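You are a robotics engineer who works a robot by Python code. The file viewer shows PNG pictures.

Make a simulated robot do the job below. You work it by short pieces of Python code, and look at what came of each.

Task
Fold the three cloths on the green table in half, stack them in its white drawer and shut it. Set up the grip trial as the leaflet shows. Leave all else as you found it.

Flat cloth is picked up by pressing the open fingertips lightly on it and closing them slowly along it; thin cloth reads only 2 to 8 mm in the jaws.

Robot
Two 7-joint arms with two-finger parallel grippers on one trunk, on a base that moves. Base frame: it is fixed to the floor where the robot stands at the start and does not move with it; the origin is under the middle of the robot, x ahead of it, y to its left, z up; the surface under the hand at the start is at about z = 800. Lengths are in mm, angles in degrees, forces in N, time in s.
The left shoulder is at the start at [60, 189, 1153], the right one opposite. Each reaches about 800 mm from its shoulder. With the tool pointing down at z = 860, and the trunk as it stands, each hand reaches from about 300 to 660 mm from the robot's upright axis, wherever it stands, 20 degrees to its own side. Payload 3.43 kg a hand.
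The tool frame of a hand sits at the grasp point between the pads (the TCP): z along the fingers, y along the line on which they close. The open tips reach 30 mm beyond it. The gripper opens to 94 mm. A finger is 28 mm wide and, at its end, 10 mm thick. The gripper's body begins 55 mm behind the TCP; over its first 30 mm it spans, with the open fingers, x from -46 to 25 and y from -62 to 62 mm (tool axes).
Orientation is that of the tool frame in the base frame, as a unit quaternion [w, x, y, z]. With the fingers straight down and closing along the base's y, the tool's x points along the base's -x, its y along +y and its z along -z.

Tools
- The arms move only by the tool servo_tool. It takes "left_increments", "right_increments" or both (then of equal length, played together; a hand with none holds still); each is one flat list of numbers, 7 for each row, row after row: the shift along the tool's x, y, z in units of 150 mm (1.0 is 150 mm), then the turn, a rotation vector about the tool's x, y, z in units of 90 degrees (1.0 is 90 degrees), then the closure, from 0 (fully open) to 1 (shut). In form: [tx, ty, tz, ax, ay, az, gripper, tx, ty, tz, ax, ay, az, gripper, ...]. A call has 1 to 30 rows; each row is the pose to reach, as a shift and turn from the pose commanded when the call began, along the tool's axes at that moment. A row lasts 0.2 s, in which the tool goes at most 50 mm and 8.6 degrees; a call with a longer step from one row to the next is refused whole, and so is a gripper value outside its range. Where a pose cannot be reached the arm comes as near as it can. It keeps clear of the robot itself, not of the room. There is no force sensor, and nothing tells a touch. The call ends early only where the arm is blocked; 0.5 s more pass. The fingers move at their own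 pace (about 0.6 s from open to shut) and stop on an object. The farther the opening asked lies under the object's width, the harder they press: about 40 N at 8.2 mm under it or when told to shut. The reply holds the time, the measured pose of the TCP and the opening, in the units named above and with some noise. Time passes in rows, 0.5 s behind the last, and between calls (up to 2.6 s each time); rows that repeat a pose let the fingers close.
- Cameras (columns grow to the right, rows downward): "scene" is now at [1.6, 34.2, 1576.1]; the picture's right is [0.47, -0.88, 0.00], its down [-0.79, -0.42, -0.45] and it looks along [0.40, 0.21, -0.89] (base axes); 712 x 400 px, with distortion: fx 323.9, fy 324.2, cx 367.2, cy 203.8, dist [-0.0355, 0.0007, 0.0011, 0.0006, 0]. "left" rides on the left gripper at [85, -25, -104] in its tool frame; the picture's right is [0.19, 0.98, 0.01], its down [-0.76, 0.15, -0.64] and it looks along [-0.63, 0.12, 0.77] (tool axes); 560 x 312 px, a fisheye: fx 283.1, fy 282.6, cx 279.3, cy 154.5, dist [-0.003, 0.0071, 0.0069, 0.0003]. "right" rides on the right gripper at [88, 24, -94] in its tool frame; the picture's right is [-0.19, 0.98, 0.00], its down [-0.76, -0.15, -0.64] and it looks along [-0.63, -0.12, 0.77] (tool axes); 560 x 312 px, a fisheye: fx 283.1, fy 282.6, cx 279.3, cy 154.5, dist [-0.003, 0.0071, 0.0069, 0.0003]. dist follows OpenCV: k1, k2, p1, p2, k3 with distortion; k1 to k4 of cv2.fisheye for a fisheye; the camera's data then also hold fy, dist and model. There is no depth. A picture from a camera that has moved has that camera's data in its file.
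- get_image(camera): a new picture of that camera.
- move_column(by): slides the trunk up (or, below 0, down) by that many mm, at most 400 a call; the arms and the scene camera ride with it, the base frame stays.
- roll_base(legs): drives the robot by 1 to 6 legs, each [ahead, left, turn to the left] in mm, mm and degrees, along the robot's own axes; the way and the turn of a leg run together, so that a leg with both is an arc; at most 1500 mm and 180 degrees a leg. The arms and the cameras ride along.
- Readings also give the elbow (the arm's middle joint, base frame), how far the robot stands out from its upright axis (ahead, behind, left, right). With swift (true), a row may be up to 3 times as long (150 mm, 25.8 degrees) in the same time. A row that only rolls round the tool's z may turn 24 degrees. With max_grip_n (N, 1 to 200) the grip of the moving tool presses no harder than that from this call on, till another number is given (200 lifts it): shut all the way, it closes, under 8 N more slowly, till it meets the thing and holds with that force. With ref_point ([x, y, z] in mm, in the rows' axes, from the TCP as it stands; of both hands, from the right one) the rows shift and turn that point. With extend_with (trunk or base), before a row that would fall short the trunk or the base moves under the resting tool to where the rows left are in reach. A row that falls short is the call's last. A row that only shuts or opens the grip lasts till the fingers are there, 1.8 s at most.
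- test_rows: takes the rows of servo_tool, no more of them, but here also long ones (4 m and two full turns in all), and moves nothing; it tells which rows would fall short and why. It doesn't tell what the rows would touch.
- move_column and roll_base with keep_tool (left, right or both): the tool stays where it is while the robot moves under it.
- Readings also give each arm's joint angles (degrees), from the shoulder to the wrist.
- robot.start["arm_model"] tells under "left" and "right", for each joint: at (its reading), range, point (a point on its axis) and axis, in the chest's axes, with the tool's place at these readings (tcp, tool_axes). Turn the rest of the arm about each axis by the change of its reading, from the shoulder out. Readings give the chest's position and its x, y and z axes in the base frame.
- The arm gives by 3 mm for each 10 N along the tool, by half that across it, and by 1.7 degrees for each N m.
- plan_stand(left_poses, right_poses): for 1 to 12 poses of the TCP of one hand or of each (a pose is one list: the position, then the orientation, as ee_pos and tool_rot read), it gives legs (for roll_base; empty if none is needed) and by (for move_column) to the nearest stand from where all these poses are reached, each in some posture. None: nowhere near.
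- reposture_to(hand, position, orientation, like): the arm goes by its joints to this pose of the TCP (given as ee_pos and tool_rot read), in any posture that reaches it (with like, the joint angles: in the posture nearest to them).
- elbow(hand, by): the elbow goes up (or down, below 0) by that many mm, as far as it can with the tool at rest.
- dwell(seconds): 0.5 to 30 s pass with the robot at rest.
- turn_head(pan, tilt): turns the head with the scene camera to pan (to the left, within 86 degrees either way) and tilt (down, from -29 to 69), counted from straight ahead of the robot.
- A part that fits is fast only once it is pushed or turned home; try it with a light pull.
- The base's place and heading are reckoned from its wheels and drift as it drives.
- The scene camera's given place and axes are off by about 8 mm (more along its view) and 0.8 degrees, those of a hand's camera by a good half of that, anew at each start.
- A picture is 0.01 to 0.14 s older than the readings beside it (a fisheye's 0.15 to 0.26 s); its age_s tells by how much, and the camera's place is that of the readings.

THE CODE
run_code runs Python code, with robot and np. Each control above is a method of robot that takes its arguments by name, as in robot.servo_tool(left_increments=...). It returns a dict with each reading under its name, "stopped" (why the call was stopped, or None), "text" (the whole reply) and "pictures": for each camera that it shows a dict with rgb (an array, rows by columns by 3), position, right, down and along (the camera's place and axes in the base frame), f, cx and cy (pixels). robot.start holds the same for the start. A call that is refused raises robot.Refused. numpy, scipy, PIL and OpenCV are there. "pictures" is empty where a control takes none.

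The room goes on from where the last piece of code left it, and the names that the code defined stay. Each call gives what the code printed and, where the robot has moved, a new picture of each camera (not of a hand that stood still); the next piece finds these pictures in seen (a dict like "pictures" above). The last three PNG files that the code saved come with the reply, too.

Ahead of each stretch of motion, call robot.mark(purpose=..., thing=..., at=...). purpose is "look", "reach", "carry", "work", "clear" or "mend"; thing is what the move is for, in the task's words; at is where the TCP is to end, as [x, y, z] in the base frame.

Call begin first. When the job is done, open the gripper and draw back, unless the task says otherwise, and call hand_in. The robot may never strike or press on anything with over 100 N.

Request:
begin()

```text
The code runs in /workdir/runs/start0.
time_s: 0.0
left_ee_pos: [331.8, 394.2, 916.9]
left_tool_rot: [0.003, 0.003, 1.0, 0.001]
left_gripper_width: 93.9
left_joint angles: [37.1, 25.9, 25.8, 109.0, 0.2, 18.9, -37.6]
left_elbow: [231.9, 319.1, 1367.1]
right_ee_pos: [354.2, 17.9, 927.9]
right_tool_rot: [0.003, -0.002, 1.0, -0.001]
right_gripper_width: 93.9
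right_joint angles: [-35.1, 27.3, 23.4, 105.9, -0.5, 23.2, 35.3]
right_elbow: [237.9, -64.1, 1368.0]
trunk travel left (down, up): [-725.0, 265.0]
robot x, y, heading: [-0.6, 0.0, -0.2]
stands out: [400.0, 230.0, 460.0, 280.0]
chest position: [1.4, 1.5, 1152.6]
chest axes: [[1.0, 0.0, -0.0013], [0.0, 1.0, -0.0013], [0.0013, 0.0013, 1.0]]
head pan, tilt: [28.3, 63.2]
at 0 s; pictures: scene, right, left
```

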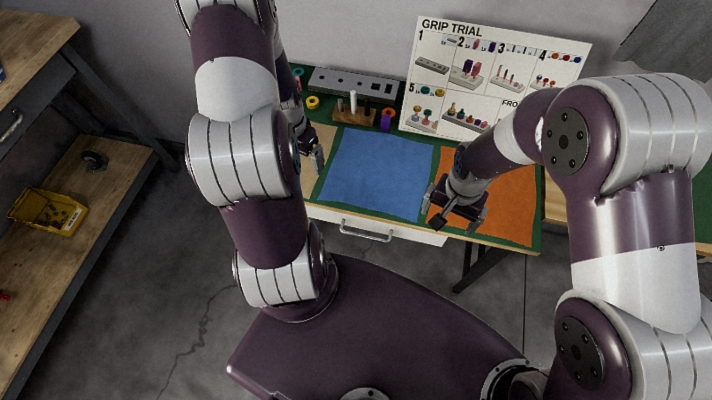

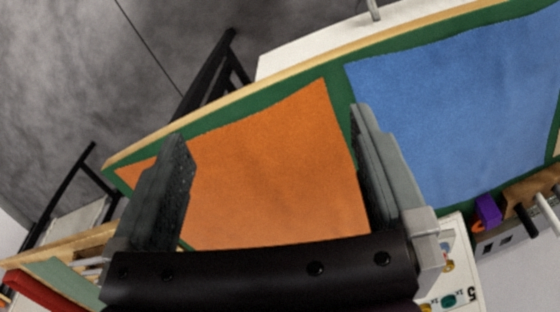

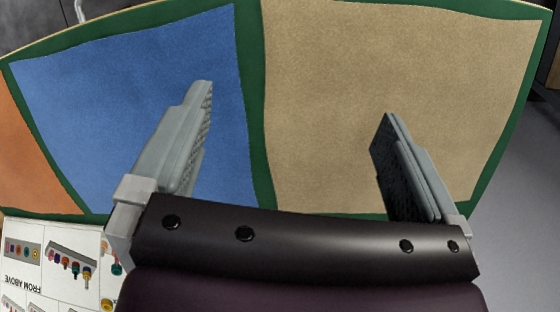

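```python
import numpy as np, cv2
from PIL import Image
s=robot.start
for k,v in s.items():
    if k not in('pictures','text'): print(k,v)
for c,p in s['pictures'].items():
    print(c,{k:(v if k!='rgb' else v.shape) for k,v in p.items()})
p=s['pictures']['scene']['rgb']
Image.fromarray(p[0:260,270:620]).resize((1400,1040),Image.LANCZOS).save('a.png')
Image.fromarray(p[0:150,390:610]).resize((1540,1050),Image.LANCZOS).save('b.png')
print([m for m in dir(robot) if not m.startswith('_')])
```

```text
stopped None
time_s 0.0
left_ee_pos [331.8, 394.2, 916.9]
left_tool_rot [0.003, 0.003, 1.0, 0.001]
left_gripper_width 93.9
left_joint angles [37.1, 25.9, 25.8, 109.0, 0.2, 18.9, -37.6]
left_elbow [231.9, 319.1, 1367.1]
right_ee_pos [354.2, 17.9, 927.9]
right_tool_rot [0.003, -0.002, 1.0, -0.001]
right_gripper_width 93.9
right_joint angles [-35.1, 27.3, 23.4, 105.9, -0.5, 23.2, 35.3]
right_elbow [237.9, -64.1, 1368.0]
trunk travel left (down, up) [-725.0, 265.0]
robot x, y, heading [-0.6, 0.0, -0.2]
stands out [400.0, 230.0, 460.0, 280.0]
chest position [1.4, 1.5, 1152.6]
chest axes [[1.0, 0.0, -0.0013], [0.0, 1.0, -0.0013], [0.0013, 0.0013, 1.0]]
head pan, tilt [28.3, 63.2]
arm_model {'left': {'at': [37.06, 25.92, 25.75, 109.04, 0.15, 18.86, -37.61], 'range': [[-129.0, 129.0], [-18.0, 155.0], [-26.0, 95.0], [2.0, 147.0], [-164.0, 164.0], [-115.0, 55.0], [-172.0, 172.0]], 'point': [[58.6, 187.5, -99.3], [58.5, 187.3, 0.7], [113.7, 229.0, 143.6], [230.2, 316.9, 215.2], [279.2, 353.9, 145.0], [327.9, 390.8, -28.5], [328.4, 391.1, -98.5]], 'axis': [[-0.0013, -0.0013, 1.0], [-0.6026, 0.798, 0.0003], [-0.6026, 0.798, 0.0003], [-0.6026, 0.798, 0.0003], [-0.2648, -0.2003, 0.9433], [-0.6046, 0.7965, -0.0006], [-0.0077, -0.0051, 1.0]], 'slides': [False, False, False, False, False, False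, False], 'tcp': [329.5, 391.8, -233.5], 'tool_axes': [[-0.9999, 0.0072, -0.0077], [0.0072, 1.0, 0.0051], [0.0077, 0.0051, -1.0]]}, 'right': {'at': [-35.12, 27.28, 23.4, 105.88, -0.47, 23.18, 35.25], 'range': [[-129.0, 129.0], [-18.0, 155.0], [-26.0, 95.0], [2.0, 147.0], [-164.0, 164.0], [-115.0, 55.0], [-172.0, 172.0]], 'point': [[58.6, -190.2, -99.8], [58.5, -190.3, 0.2], [117.8, -148.7, 141.5], [236.2, -65.4, 215.5], [290.4, -27.2, 150.0], [350.5, 15.1, -18.6], [351.0, 15.2, -88.6]], 'axis': [[0.0013, 0.0013, -1.0], [-0.5753, 0.8179, 0.0003], [-0.5753, 0.8179, 0.0003], [-0.5753, 0.8179, 0.0003], [0.3266, 0.2301, -0.9167], [-0.5815, 0.8135, -0.003], [0.007, 0.0014, -1.0]], 'slides': [False, False, False, False, False, False, False], 'tcp': [352.0, 15.4, -223.6], 'tool_axes': [[-1.0, -0.0053, -0.007], [-0.0053, 1.0, 0.0013], [0.007, 0.0014, -1.0]]}}
scene {'position': array([   1.6,   34.2, 1576.1]), 'right': array([ 4.748e-01, -8.801e-01,  5.000e-04]), 'down': array([-0.7861, -0.4244, -0.4495]), 'along': array([ 0.3958,  0.213 , -0.8933]), 'f': 323.9, 'cx': 367.2, 'cy': 203.8, 'fy': 324.2, 'dist': array([-0.0355,  0.0007,  0.0011,  0.0006,  0.    ]), 'model': 'radial', 'age_s': 0.093, 'rgb': (400, 712, 3)}
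right {'position': array([ 265.4,   42.8, 1020.5]), 'right': array([0.1805, 0.9835, 0.0042]), 'down': array([ 0.7542, -0.1411,  0.6414]), 'along': array([ 0.6314, -0.1126, -0.7672]), 'f': 283.1, 'cx': 279.3, 'cy': 154.5, 'fy': 282.6, 'dist': array([-0.003 ,  0.0071,  0.0069,  0.0003]), 'model': 'fisheye', 'age_s': 0.207, 'rgb': (312, 560, 3)}
left {'position': array([ 245.3,  369. , 1020.3]), 'right': array([-0.1823,  0.9832, -0.0045]), 'down': array([0.7546, 0.1428, 0.6405]), 'along': array([ 0.6304,  0.1134, -0.7679]), 'f': 283.1, 'cx': 279.3, 'cy': 154.5, 'fy': 282.6, 'dist': array([-0.003 ,  0.0071,  0.0069,  0.0003]), 'model': 'fisheye', 'age_s': 0.227, 'rgb': (312, 560, 3)}
['Refused', 'start']
at 0 s; pictures: a.png, b.png
```

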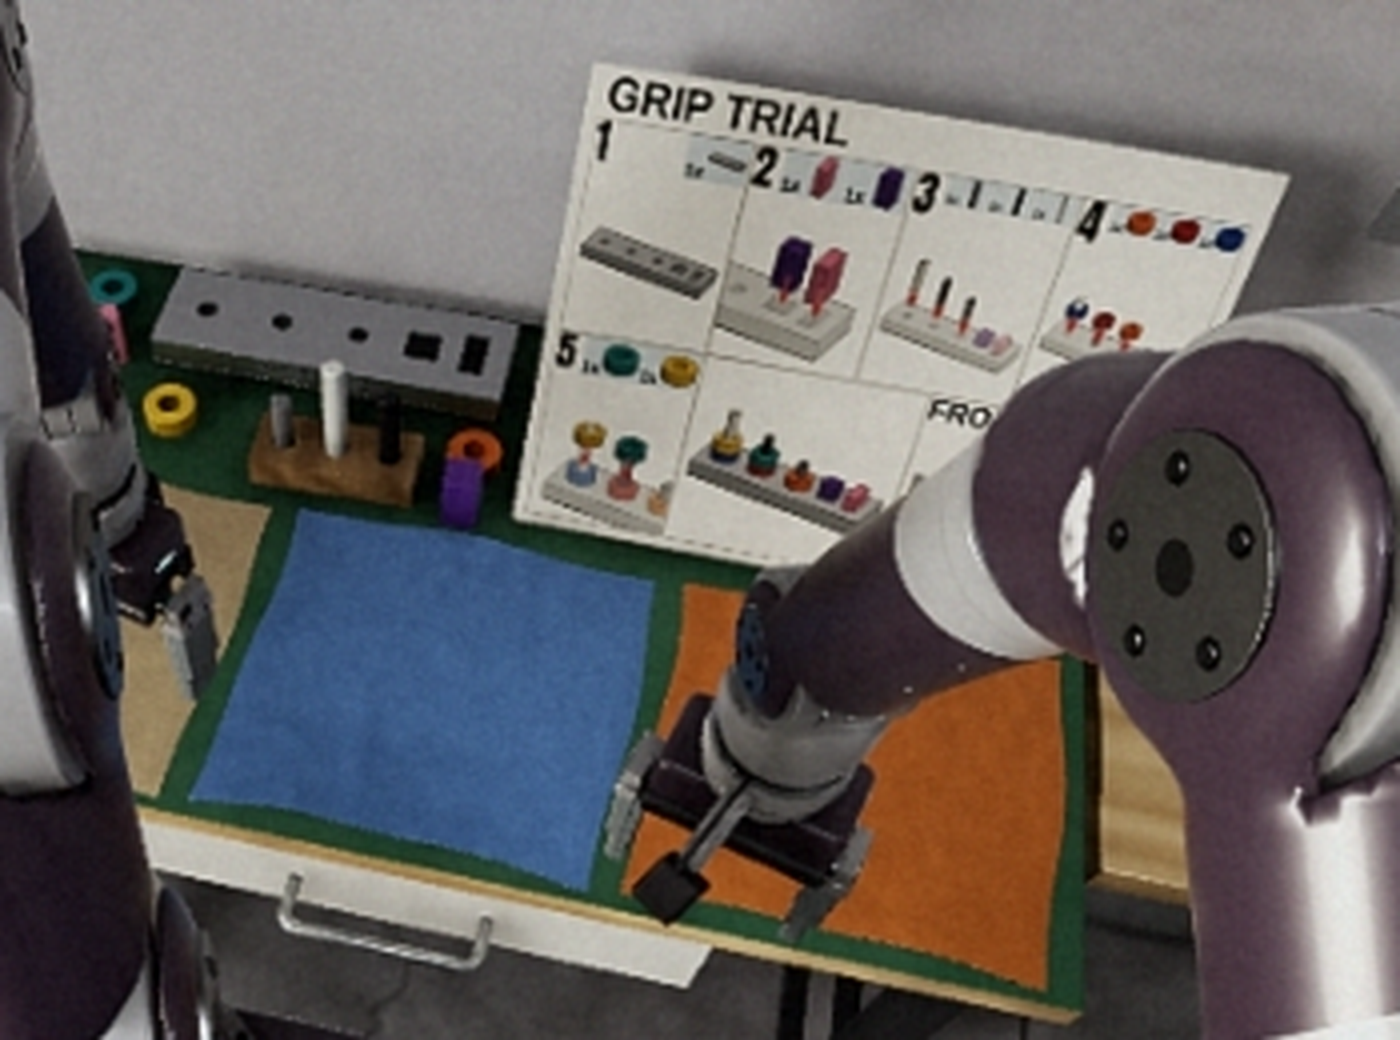

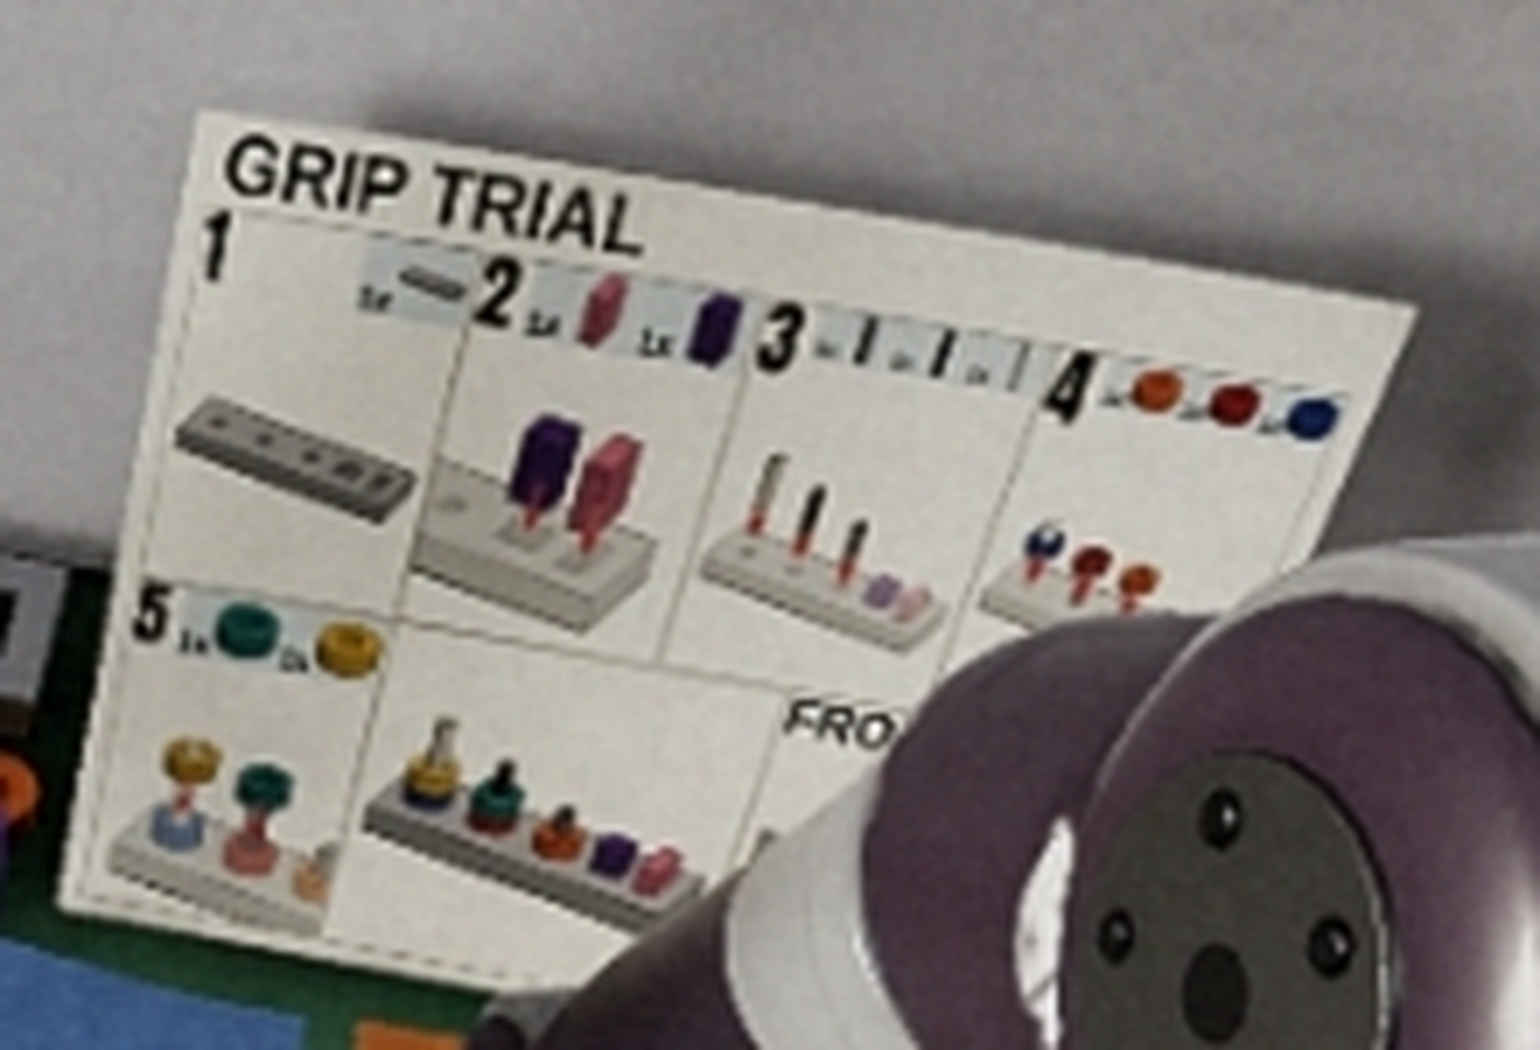

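```python
from scipy.spatial.transform import Rotation as Rot
from PIL import ImageDraw
def camR(p): return np.stack([p['right'],p['down'],p['along']],1)
def K(p): return np.array([[p['f'],0,p['cx']],[0,p.get('fy',p['f']),p['cy']],[0,0,1.]])
def proj(p,P):
    P=np.asarray(P,float); sh=P.shape[:-1]; P=P.reshape(-1,3)
    c=(P-p['position'])@camR(p)
    d=p['dist']
    if p['model']=='fisheye':
        r=np.hypot(c[:,0],c[:,1]); th=np.arctan2(r,c[:,2])
        thd=th*(1+d[0]*th**2+d[1]*th**4+d[2]*th**6+d[3]*th**8)
        s=thd/np.maximum(r,1e-9); x=c[:,0]*s; y=c[:,1]*s
    else:
        z=np.where(c[:,2]>1e-3,c[:,2],1e-3)
        x0=c[:,0]/z;y0=c[:,1]/z;r2=x0**2+y0**2
        f=1+d[0]*r2+d[1]*r2**2+d[4]*r2**3
        x=x0*f+2*d[2]*x0*y0+d[3]*(r2+2*x0**2); y=y0*f+d[2]*(r2+2*y0**2)+2*d[3]*x0*y0
        x=np.where(r2>4,1e3,x)
    return np.stack([x*p['f']+p['cx'],y*p['fy']+p['cy']],-1).reshape(sh+(2,))
def ray(p,uv):
    uv=np.asarray(uv,float).reshape(-1,2); d=p['dist']
    if p['model']=='fisheye':
        x=(uv[:,0]-p['cx'])/p['f'];y=(uv[:,1]-p['cy'])/p['fy'];thd=np.hypot(x,y);th=thd.copy()
        for i in range(20): th=thd/(1+d[0]*th**2+d[1]*th**4+d[2]*th**6+d[3]*th**8)
        s=np.sin(th)/np.maximum(thd,1e-9); c=np.stack([x*s,y*s,np.cos(th)],1)
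    else:
        n=cv2.undistortPoints(uv.reshape(-1,1,2),K(p),np.asarray(d)).reshape(-1,2)
        c=np.c_[n,np.ones(len(n))]; c/=np.linalg.norm(c,axis=1)[:,None]
    return c@camR(p).T
def onz(p,uv,z):
    r=ray(p,uv); t=(z-p['position'][2])/r[:,2]
    return (p['position']+r*t[:,None]).squeeze()
def tri(obs):
    A=np.zeros((3,3));b=np.zeros(3)
    for p,uv in obs:
        r=ray(p,uv)[0];M=np.eye(3)-np.outer(r,r);A+=M;b+=M@p['position']
    X=np.linalg.solve(A,b)
    return X,[np.round(proj(p,X)-uv,1) for p,uv in obs]
def topdown(p,z,xr,yr,s=1.0,grid=50,fn=None):
    # image up = +x, image left = +y
    xs=np.arange(xr[1],xr[0],-1/s);ys=np.arange(yr[1],yr[0],-1/s)
    X,Y=np.meshgrid(xs,ys,indexing='ij')
    uv=proj(p,np.stack([X,Y,np.full_like(X,z)],-1)).astype(np.float32)
    im=cv2.remap(p['rgb'],uv[...,0],uv[...,1],cv2.INTER_CUBIC)
    I=Image.fromarray(im)
    if grid:
        D=ImageDraw.Draw(I,'RGBA')
        for x in np.arange(np.ceil(xr[0]/grid)*grid,xr[1],grid):
            v=(xr[1]-x)*s;D.line([(0,v),(I.width,v)],fill=(255,255,255,70));D.text((2,v),'%d'%x,fill=(255,255,0,255))
        for y in np.arange(np.ceil(yr[0]/grid)*grid,yr[1],grid):
            u=(yr[1]-y)*s;D.line([(u,0),(u,I.height)],fill=(255,255,255,70));D.text((u+2,2),'%d'%y,fill=(255,255,0,255))
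    if fn:I.save(fn)
    return I
def crop(p,box,k,fn,grid=0):
    rgb=p['rgb'] if isinstance(p,dict) else p
    x0,y0,x1,y1=box
    I=Image.fromarray(rgb[y0:y1,x0:x1]).resize(((x1-x0)*k,(y1-y0)*k),Image.BICUBIC)
    if grid:
        D=ImageDraw.Draw(I,'RGBA')
        for x in range(int(np.ceil(x0/grid))*grid,x1,grid):
            u=(x-x0+.5)*k;D.line([(u,0),(u,I.height)],fill=(255,255,255,50));D.text((u+2,2),str(x),fill=(255,255,0,255))
        for y in range(int(np.ceil(y0/grid))*grid,y1,grid):
            v=(y-y0+.5)*k;D.line([(0,v),(I.width,v)],fill=(255,255,255,50));D.text((2,v),str(y),fill=(255,255,0,255))
    I.save(fn);return I
S0=robot.start['pictures']
topdown(S0['scene'],800,(150,850),(-350,750),1.3,fn='a.png')
topdown(S0['left'],800,(150,850),(-350,750),1.3,fn='b.png')
topdown(S0['right'],800,(150,850),(-350,750),1.3,fn='c.png')
```

```text
at 0 s; pictures: a.png, b.png, c.png
```

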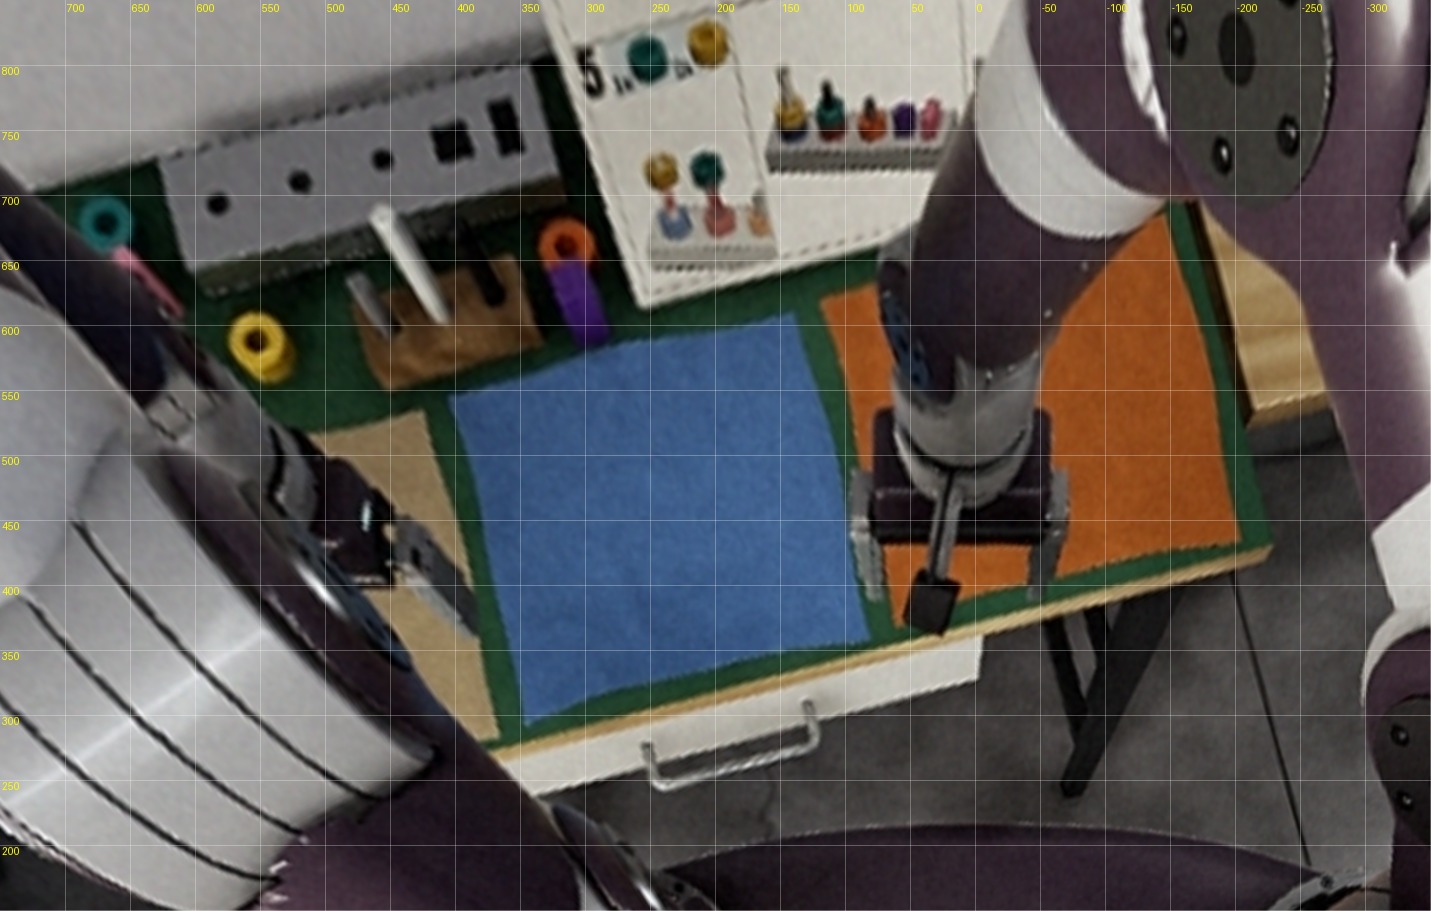

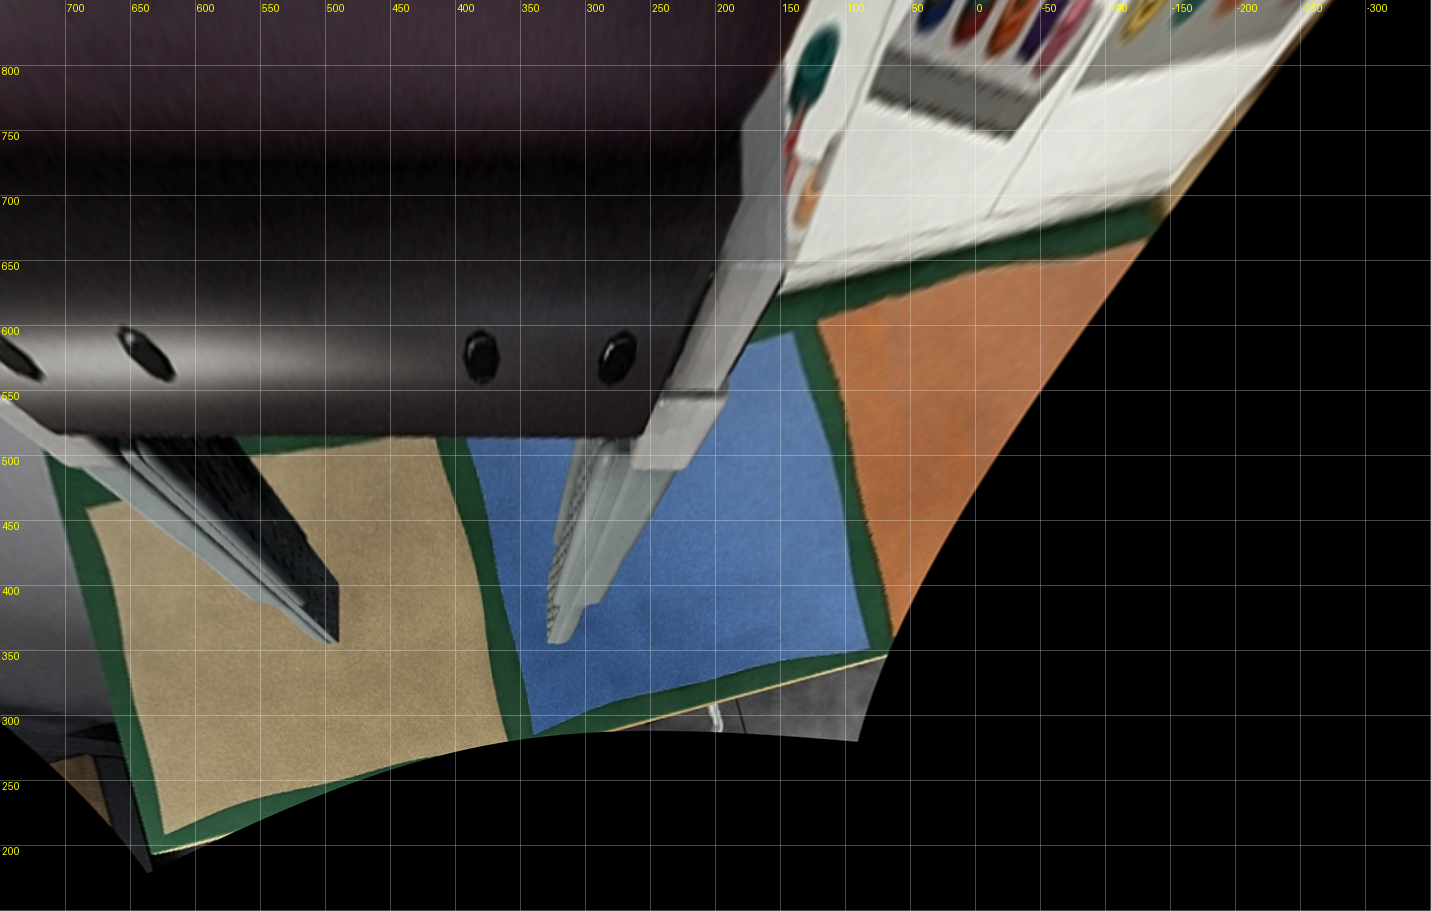

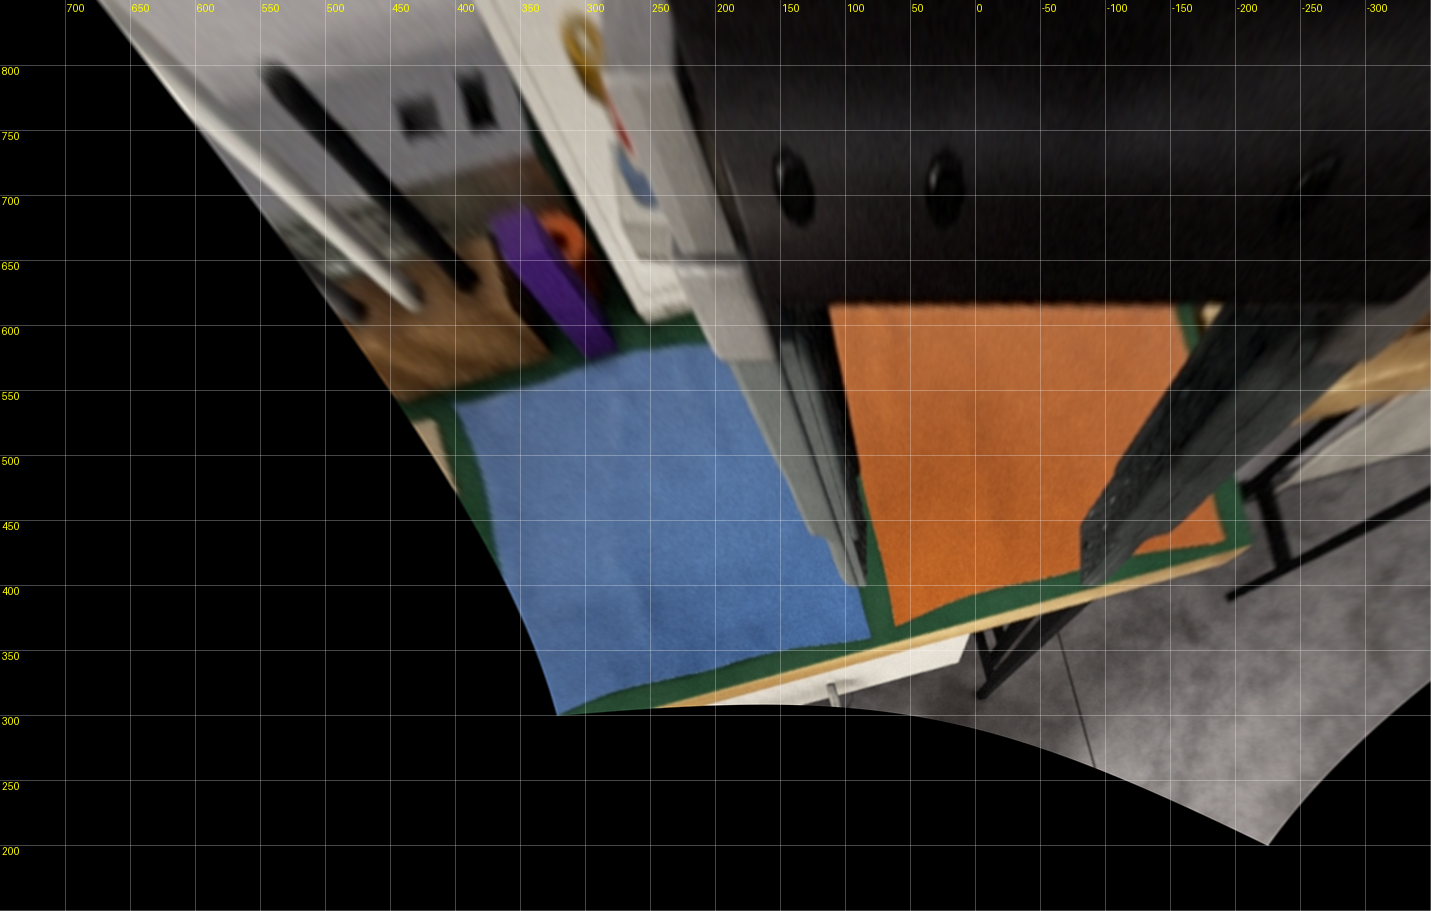

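```python
crop(S0['scene'],(290,180,470,260),8,'a.png',10)
crop(S0['right'],(240,0,440,100),7,'b.png',10)
crop(S0['left'],(0,0,280,100),5,'c.png',10)
sc=S0['scene']
for uv in [(178,170),(100,290),(20,398),(457,291),(0,400)]:
    print(uv,onz(sc,uv,0).round())
for uv in [(80,22),(0,105)]:
    print(uv,onz(sc,uv,850).round())
```

```text
(178, 170) [ 370. 1487.    0.]
(100, 290) [-342. 1344.    0.]
(20, 398) [-859. 1300.    0.]
(457, 291) [ 492. -194.    0.]
(0, 400) [-913. 1375.    0.]
(80, 22) [ 483. 1511.  850.]
(0, 105) [  80. 1401.  850.]
at 0 s; pictures: a.png, b.png, c.png
```

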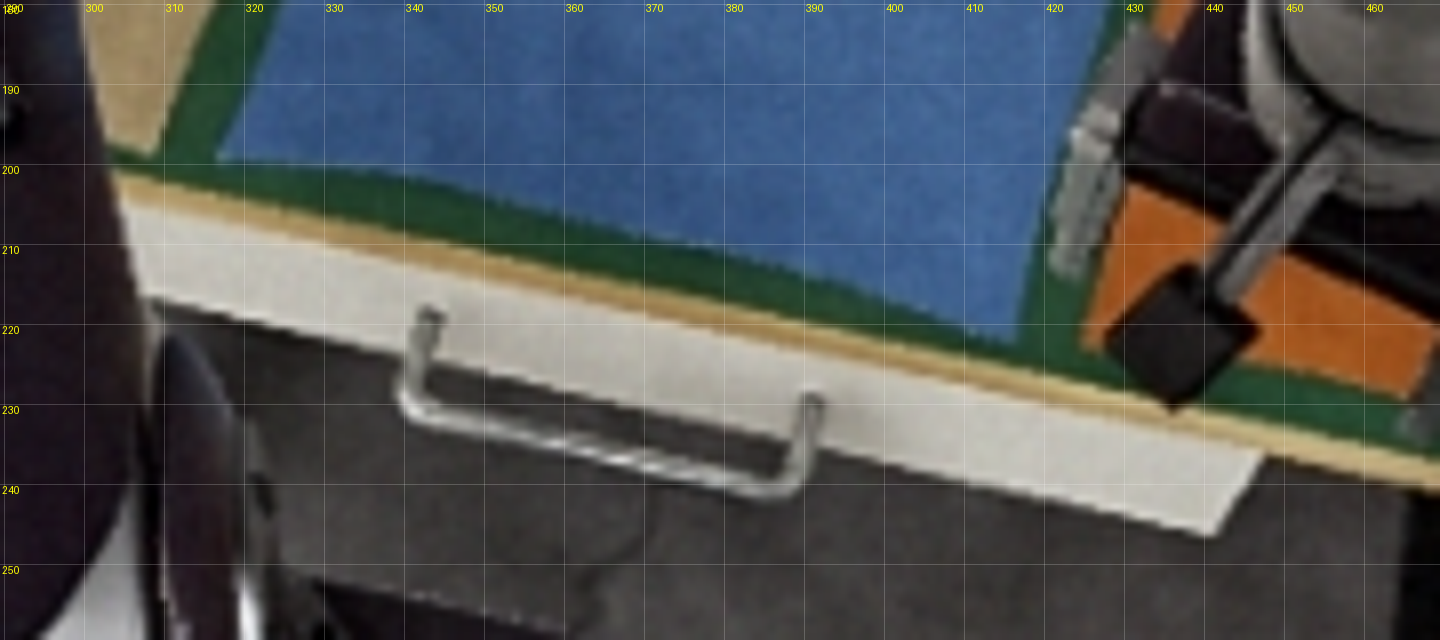

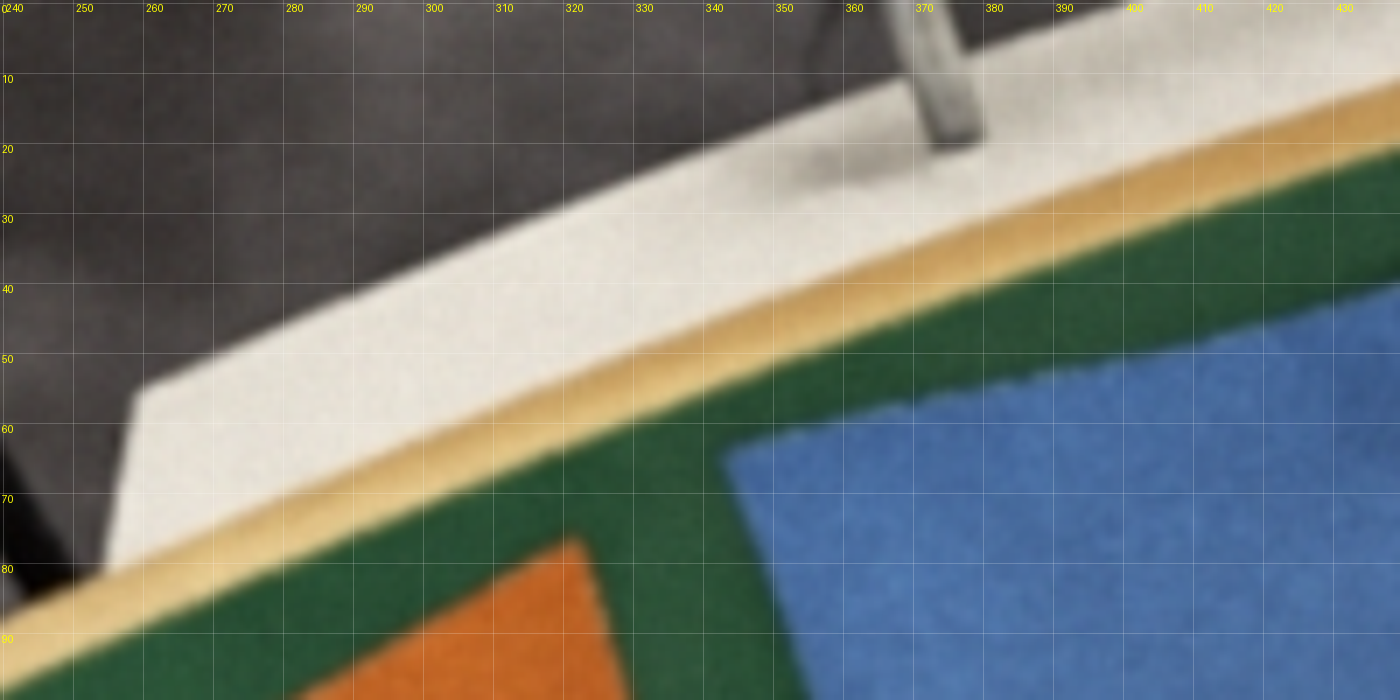

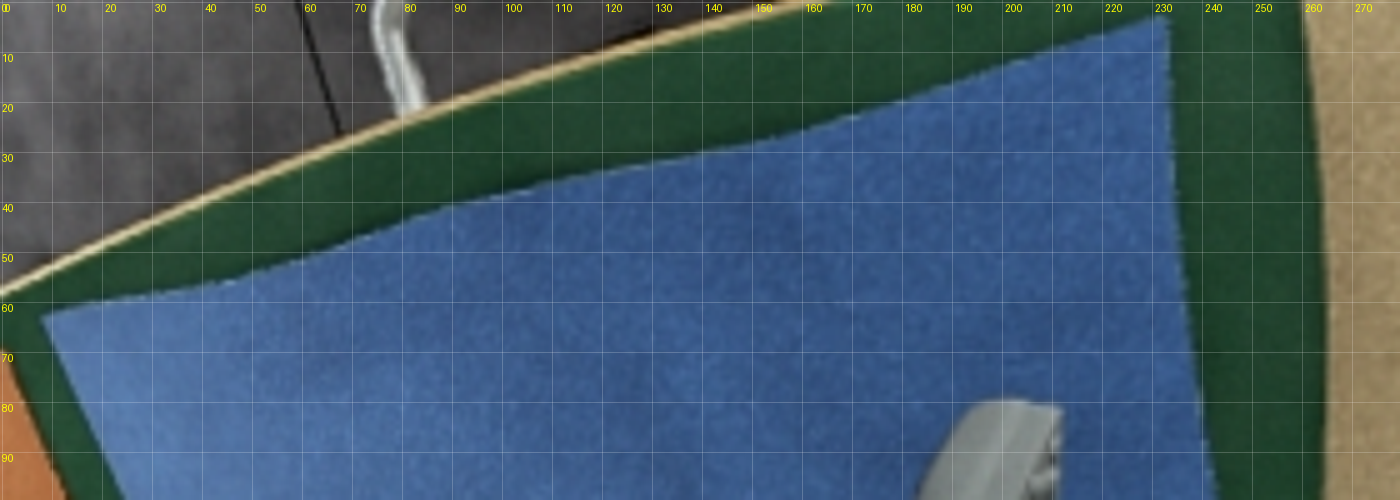

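```python
L0,R0=S0['left'],S0['right']
print('blue near right',tri([(sc,(416.3,222.5)),(R0,(342.5,64.5)),(L0,(7.5,62.5))]))
print('blue near right hands',tri([(R0,(342.5,64.5)),(L0,(7.5,62.5))]))
print('blue near left',tri([(sc,(316.3,199.5)),(L0,(232.8,2.2))]))
print('handle post R',tri([(sc,(391,229.7)),(R0,(376,19))]))
print('drawer corner',tri([(sc,(441.3,246.6)),(R0,(259,55.3))]))
print('orange nl',tri([(sc,(424.3,222.8)),(R0,(322,76))]))
print('handle corner',tri([(sc,(388.5,240)),(L0,(76,3))]))
for z in (690,700,710,720):
    print(z,onz(sc,[(343.3,219.3),(391,229.7),(341,230.3),(387.5,240.5),(364,235.7)],z).round())
print(onz(sc,[(304,200.3),(468,237.5),(540,253)],800))
```

```text
blue near right (array([356.05567257,  80.10101239, 801.07292297]), [array([-0.1,  0.6]), array([-0.1, -3.7]), array([-0.1,  4.2])])
blue near right hands (array([355.43475813,  79.71395044, 800.50420583]), [array([-0.8, -4.6]), array([-0.1,  3.5])])
blue near left (array([284.060431  , 340.93328042, 815.13476403]), [array([-0.5,  0.5]), array([-1.3,  2.2])])
handle post R (array([349.41068141, 142.44218015, 698.22768573]), [array([ 0. , -0.1]), array([-0.2, -0.2])])
drawer corner (array([398.37376077,  -9.82886751, 631.32932327]), [array([-0.2,  0.1]), array([-0.2,  0.4])])
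orange nl (array([371.70842768,  62.31865578, 791.57532654]), [array([ 0. , -0.1]), array([-0.2, -0.3])])
handle corner (array([308.43337185, 132.37589348, 718.37311986]), [array([-0.3,  0.4]), array([-0.3,  1.2])])
690 [[315. 284. 690.]
 [352. 143. 690.]
 [281. 272. 690.]
 [317. 137. 690.]
 [298. 204. 690.]]
700 [[311. 281. 700.]
 [348. 142. 700.]
 [278. 269. 700.]
 [314. 136. 700.]
 [295. 202. 700.]]
710 [[308. 278. 710.]
 [345. 141. 710.]
 [275. 267. 710.]
 [310. 135. 710.]
 [291. 200. 710.]]
720 [[304. 275. 720.]
 [341. 140. 720.]
 [271. 264. 720.]
 [307. 134. 720.]
 [288. 199. 720.]]
[[ 273.71296636  374.53491406  800.        ]
 [ 383.16144893  -53.26478761  800.        ]
 [ 430.37155696 -228.91072351  800.        ]]
at 0 s; pictures: none, as the robot has not moved
```

```python
robot.mark(purpose='look',thing='floor behind the robot',at=[331.8,394.2,916.9])
r=robot.turn_head(pan=-86,tilt=69)
print(r['text'])
ST=r
```

```text
time_s: 2.3
left_ee_pos: [331.8, 394.6, 916.7]
left_tool_rot: [0.002, 0.003, 1.0, 0.001]
left_gripper_width: 93.9
left_joint angles: [37.1, 26.0, 25.7, 108.9, 0.2, 19.0, -37.7]
left_elbow: [231.9, 319.1, 1367.1]
right_ee_pos: [354.3, 18.3, 928.1]
right_tool_rot: [0.002, -0.002, 1.0, -0.001]
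right_gripper_width: 93.9
right_joint angles: [-35.2, 27.3, 23.3, 105.8, -0.5, 23.4, 35.3]
right_elbow: [237.9, -63.0, 1367.8]
trunk travel left (down, up): [-725.0, 265.0]
robot x, y, heading: [-0.6, 0.0, -0.2]
stands out: [400.0, 230.0, 460.0, 280.0]
chest position: [1.4, 1.5, 1152.6]
chest axes: [[1.0, 0.0, -0.0013], [0.0, 1.0, -0.0013], [0.0013, 0.0013, 1.0]]
head pan, tilt: [-85.9, 68.8]
at 2 s; pictures: scene
```

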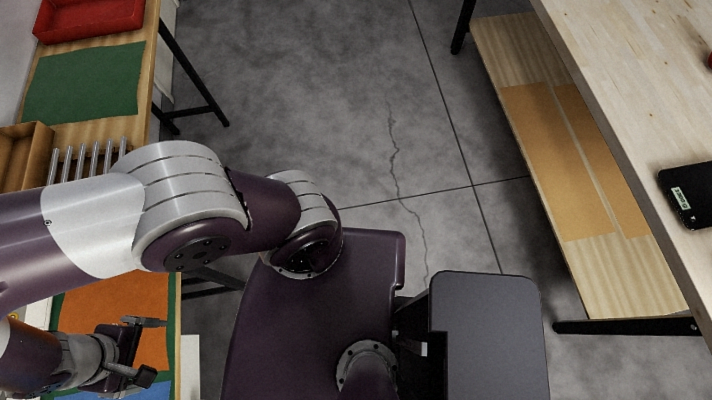

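```python
TH=np.radians(14.9)
U=np.array([np.cos(TH),np.sin(TH),0]);V=np.array([-np.sin(TH),np.cos(TH),0]);Z=np.array([0,0,1.])
O=np.array([316.,207.,0])
def T(P): 
    P=np.asarray(P,float)-O; return np.stack([P@U,P@V,P[...,2]],-1)
def B(u,v,z): return O+u*U+v*V+z*Z
p=seen['scene'];S1=p
print(p['position'],p['along'])
print('robot',T([0,0,0]))
print('feet',T(onz(p,[(555,326),(455,52)],0)).round())
for z in (750,800,850,900,950): print(z,T(onz(p,[(531,0),(712,345),(697,325)],z)).round())
for z in (150,200,250): print('shelf',z,T(onz(p,[(470,18),(588,317)],z)).round())
for z in (1150,1200,1300,1400): print('column',z,onz(p,[(430,272),(540,277),(552,399)],z).round())
crop(p,(356,100,712,400),4,'a.png',20)
```

```text
[ -53.7  -57.5 1570.1] [ 0.0246 -0.3627 -0.9316]
robot [-358.60132925 -118.78588578    0.        ]
feet [[-1278.    -8.     0.]
 [-1297. -1689.     0.]]
750 [[-1239. -1162.   750.]
 [-1239.    42.   750.]
 [-1225.    -9.   750.]]
800 [[-1190. -1101.   800.]
 [-1189.    29.   800.]
 [-1176.   -18.   800.]]
850 [[-1140. -1040.   850.]
 [-1140.    17.   850.]
 [-1128.   -27.   850.]]
900 [[-1090.  -979.   900.]
 [-1090.     5.   900.]
 [-1079.   -36.   900.]]
950 [[-1041.  -918.   950.]
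 [-1041.    -8.   950.]
 [-1030.   -46.   950.]]
shelf 150 [[-1389. -1800.   150.]
 [-1350.   -28.   150.]]
shelf 200 [[-1355. -1742.   200.]
 [-1317.   -33.   200.]]
shelf 250 [[-1321. -1684.   250.]
 [-1285.   -37.   250.]]
column 1150 [[-130. -133. 1150.]
 [-273. -136. 1150.]
 [-272.    4. 1150.]]
column 1200 [[-121. -124. 1200.]
 [-247. -127. 1200.]
 [-246.   -4. 1200.]]
column 1300 [[-103. -106. 1300.]
 [-195. -108. 1300.]
 [-194.  -18. 1300.]]
column 1400 [[ -85.  -88. 1400.]
 [-142.  -89. 1400.]
 [-142.  -33. 1400.]]
at 2 s; pictures: a.png
```

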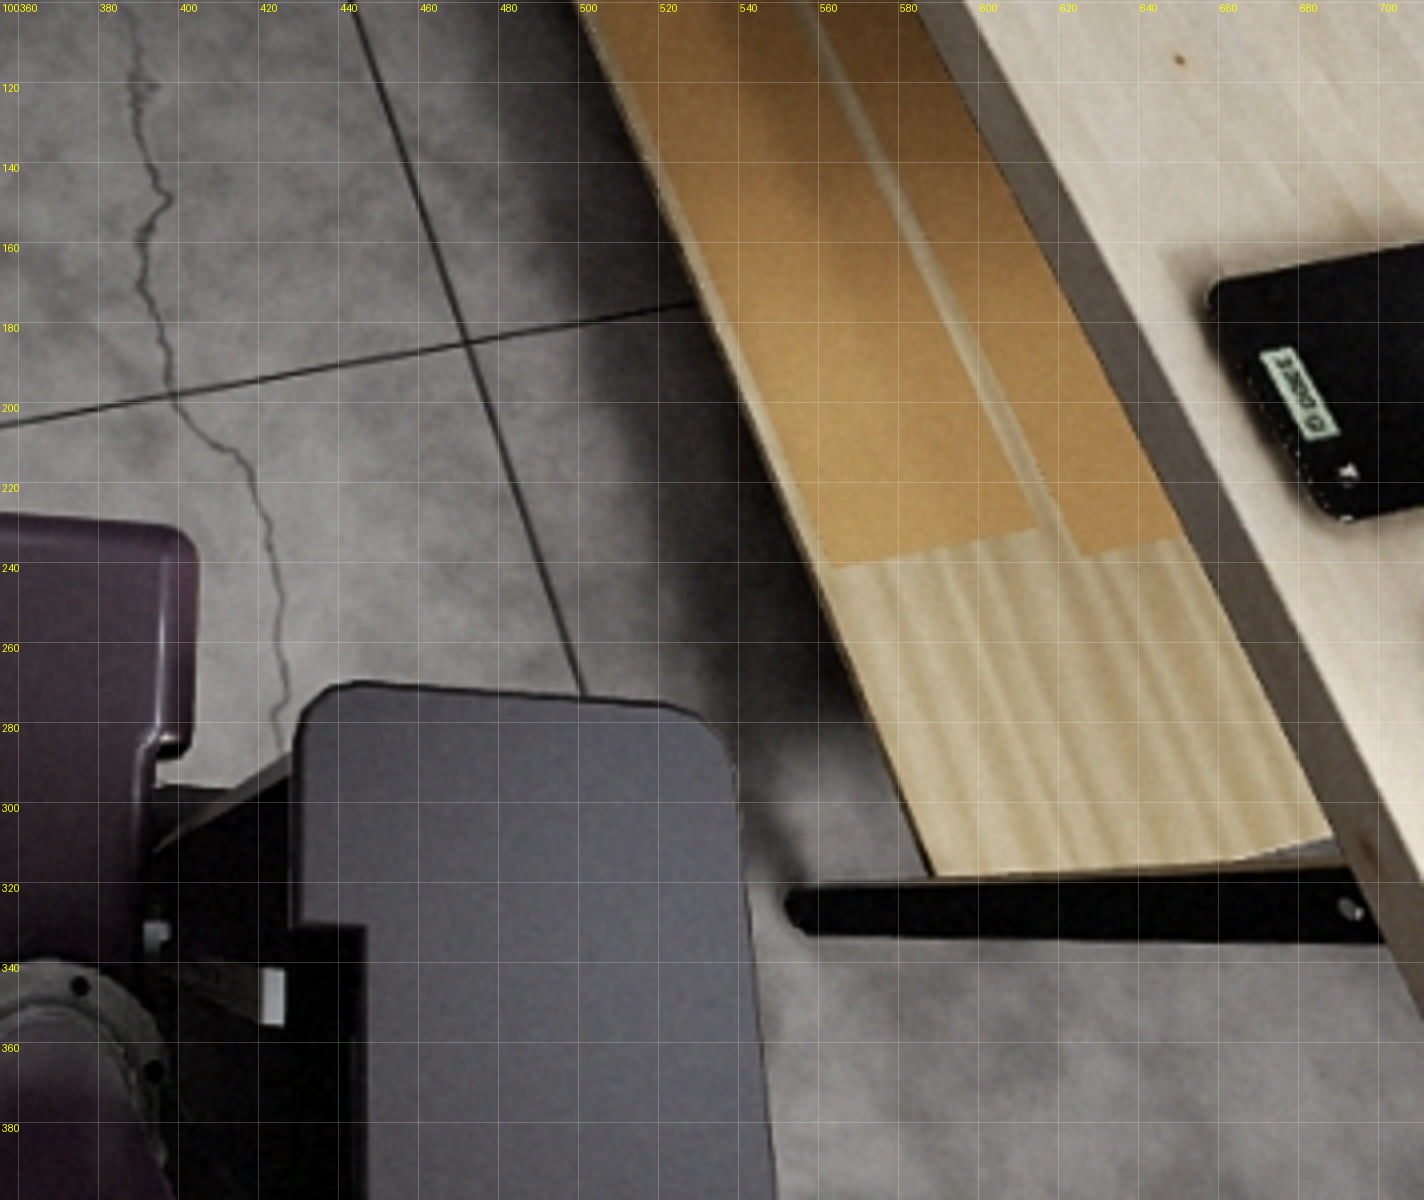

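```python
CMD={}
GRIP={'left':0.0,'right':0.0}
def q2R(q): return Rot.from_quat([q[1],q[2],q[3],q[0]]).as_matrix()
def R2q(R): 
    q=Rot.from_matrix(R).as_quat(); return [float(q[3]),float(q[0]),float(q[1]),float(q[2])]
def meas(h,r=None):
    r=r or ST
    return np.array(r[h+'_ee_pos'],float),q2R(r[h+'_tool_rot'])
def sync(hs=('left','right')):
    for h in hs: CMD[h]=meas(h)
def upd(r):
    global ST
    ST={**ST,**r}
def show():
    for h in('left','right'):
        p,R=meas(h); print(h,'T',T(p).round(1),'cmd',T(CMD[h][0]).round(1),'z',np.round([R[:,2]@U,R[:,2]@V,R[2,2]],3),'x',np.round([R[:,0]@U,R[:,0]@V,R[2,0]],3),'w',ST[h+'_gripper_width'],'q',ST[h+'_joint angles'])
    b=ST['robot x, y, heading'];print('base',T([b[0],b[1],0]).round(1),b[2],'chest z',ST['chest position'][2],'t',ST['time_s'],'stopped',ST['stopped'])
def leg_to(u,v,head=14.9):
    b=ST['robot x, y, heading']; d=B(u,v,0)[:2]-np.array(b[:2]); dt=np.radians(head-b[2])
    a=np.radians(b[2])+dt/2; k=np.sinc(dt/2/np.pi)
    return [float((d[0]*np.cos(a)+d[1]*np.sin(a))/k),float((-d[0]*np.sin(a)+d[1]*np.cos(a))/k),float(np.degrees(dt))]
def ori(zv,xv):
    zv=np.asarray(zv,float);zv=zv/np.linalg.norm(zv);xv=np.asarray(xv,float);xv=xv-zv*(xv@zv);xv/=np.linalg.norm(xv)
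    return np.stack([xv,np.cross(zv,xv),zv],1)
def cw(w): return float(np.clip(1-w/94.,0,1))
sync()
robot.mark(purpose='reach',thing='white drawer',at=B(-35,0,712).tolist())
upd(robot.turn_head(pan=8,tilt=48))
lg=leg_to(-690,-160);print(lg)
r=robot.roll_base(legs=[lg]);upd(r);sync();show()
```

```text
[-323.45063960824524, -84.72145608750245, 15.1]
left T [-357.4  237.4  917. ] cmd [-357.4  237.4  917. ] z [ 0.006  0.001 -1.   ] x [-1.    -0.003 -0.006] w 93.9 q [37.1, 26.0, 25.7, 109.0, 0.2, 18.9, -37.7]
right T [-331.4 -139.1  927.6] cmd [-331.4 -139.1  927.6] z [ 0.004 -0.    -1.   ] x [-1.    -0.015 -0.004] w 93.9 q [-35.1, 27.3, 23.4, 105.9, -0.5, 23.2, 35.3]
base [-682.1 -162.3    0. ] 15.2 chest z 1152.5 t 7.1 stopped None
at 7 s; pictures: scene, right, left
```

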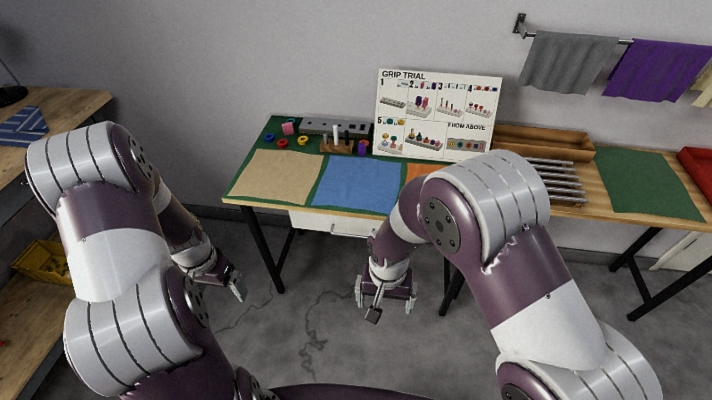

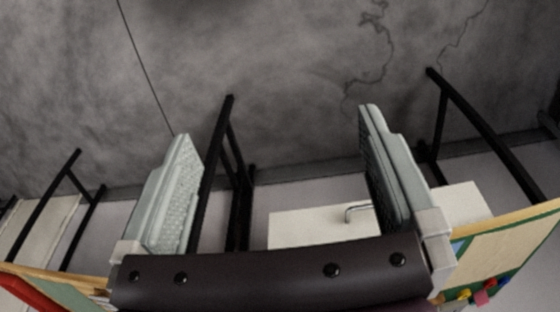

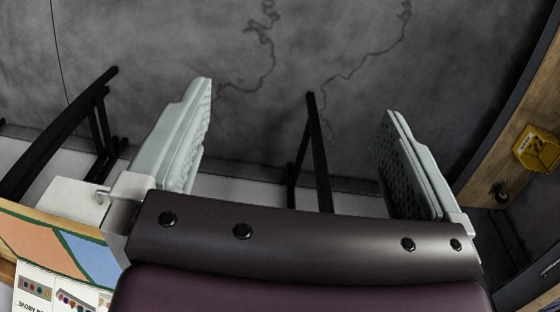

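```python
def snap(cam,n=4):
    ps=[robot.get_image(camera=cam)['pictures'][cam] for i in range(n)]
    p=dict(ps[-1]);p['rgb']=np.mean([q['rgb'].astype(float) for q in ps],0).round().astype(np.uint8)
    for k in('position','right','down','along'): p[k]=np.mean([q[k] for q in ps],0)
    return p
S2=snap('scene',6)
crop(S2,(370,62,510,168),10,'a.png')
crop(S2,(215,105,415,245),7,'b.png',10)
R2=snap('right',3);L2=snap('left',3)
crop(R2,(260,160,520,260),5,'c.png',10)
```

```text
at 7 s; pictures: a.png, b.png, c.png
```

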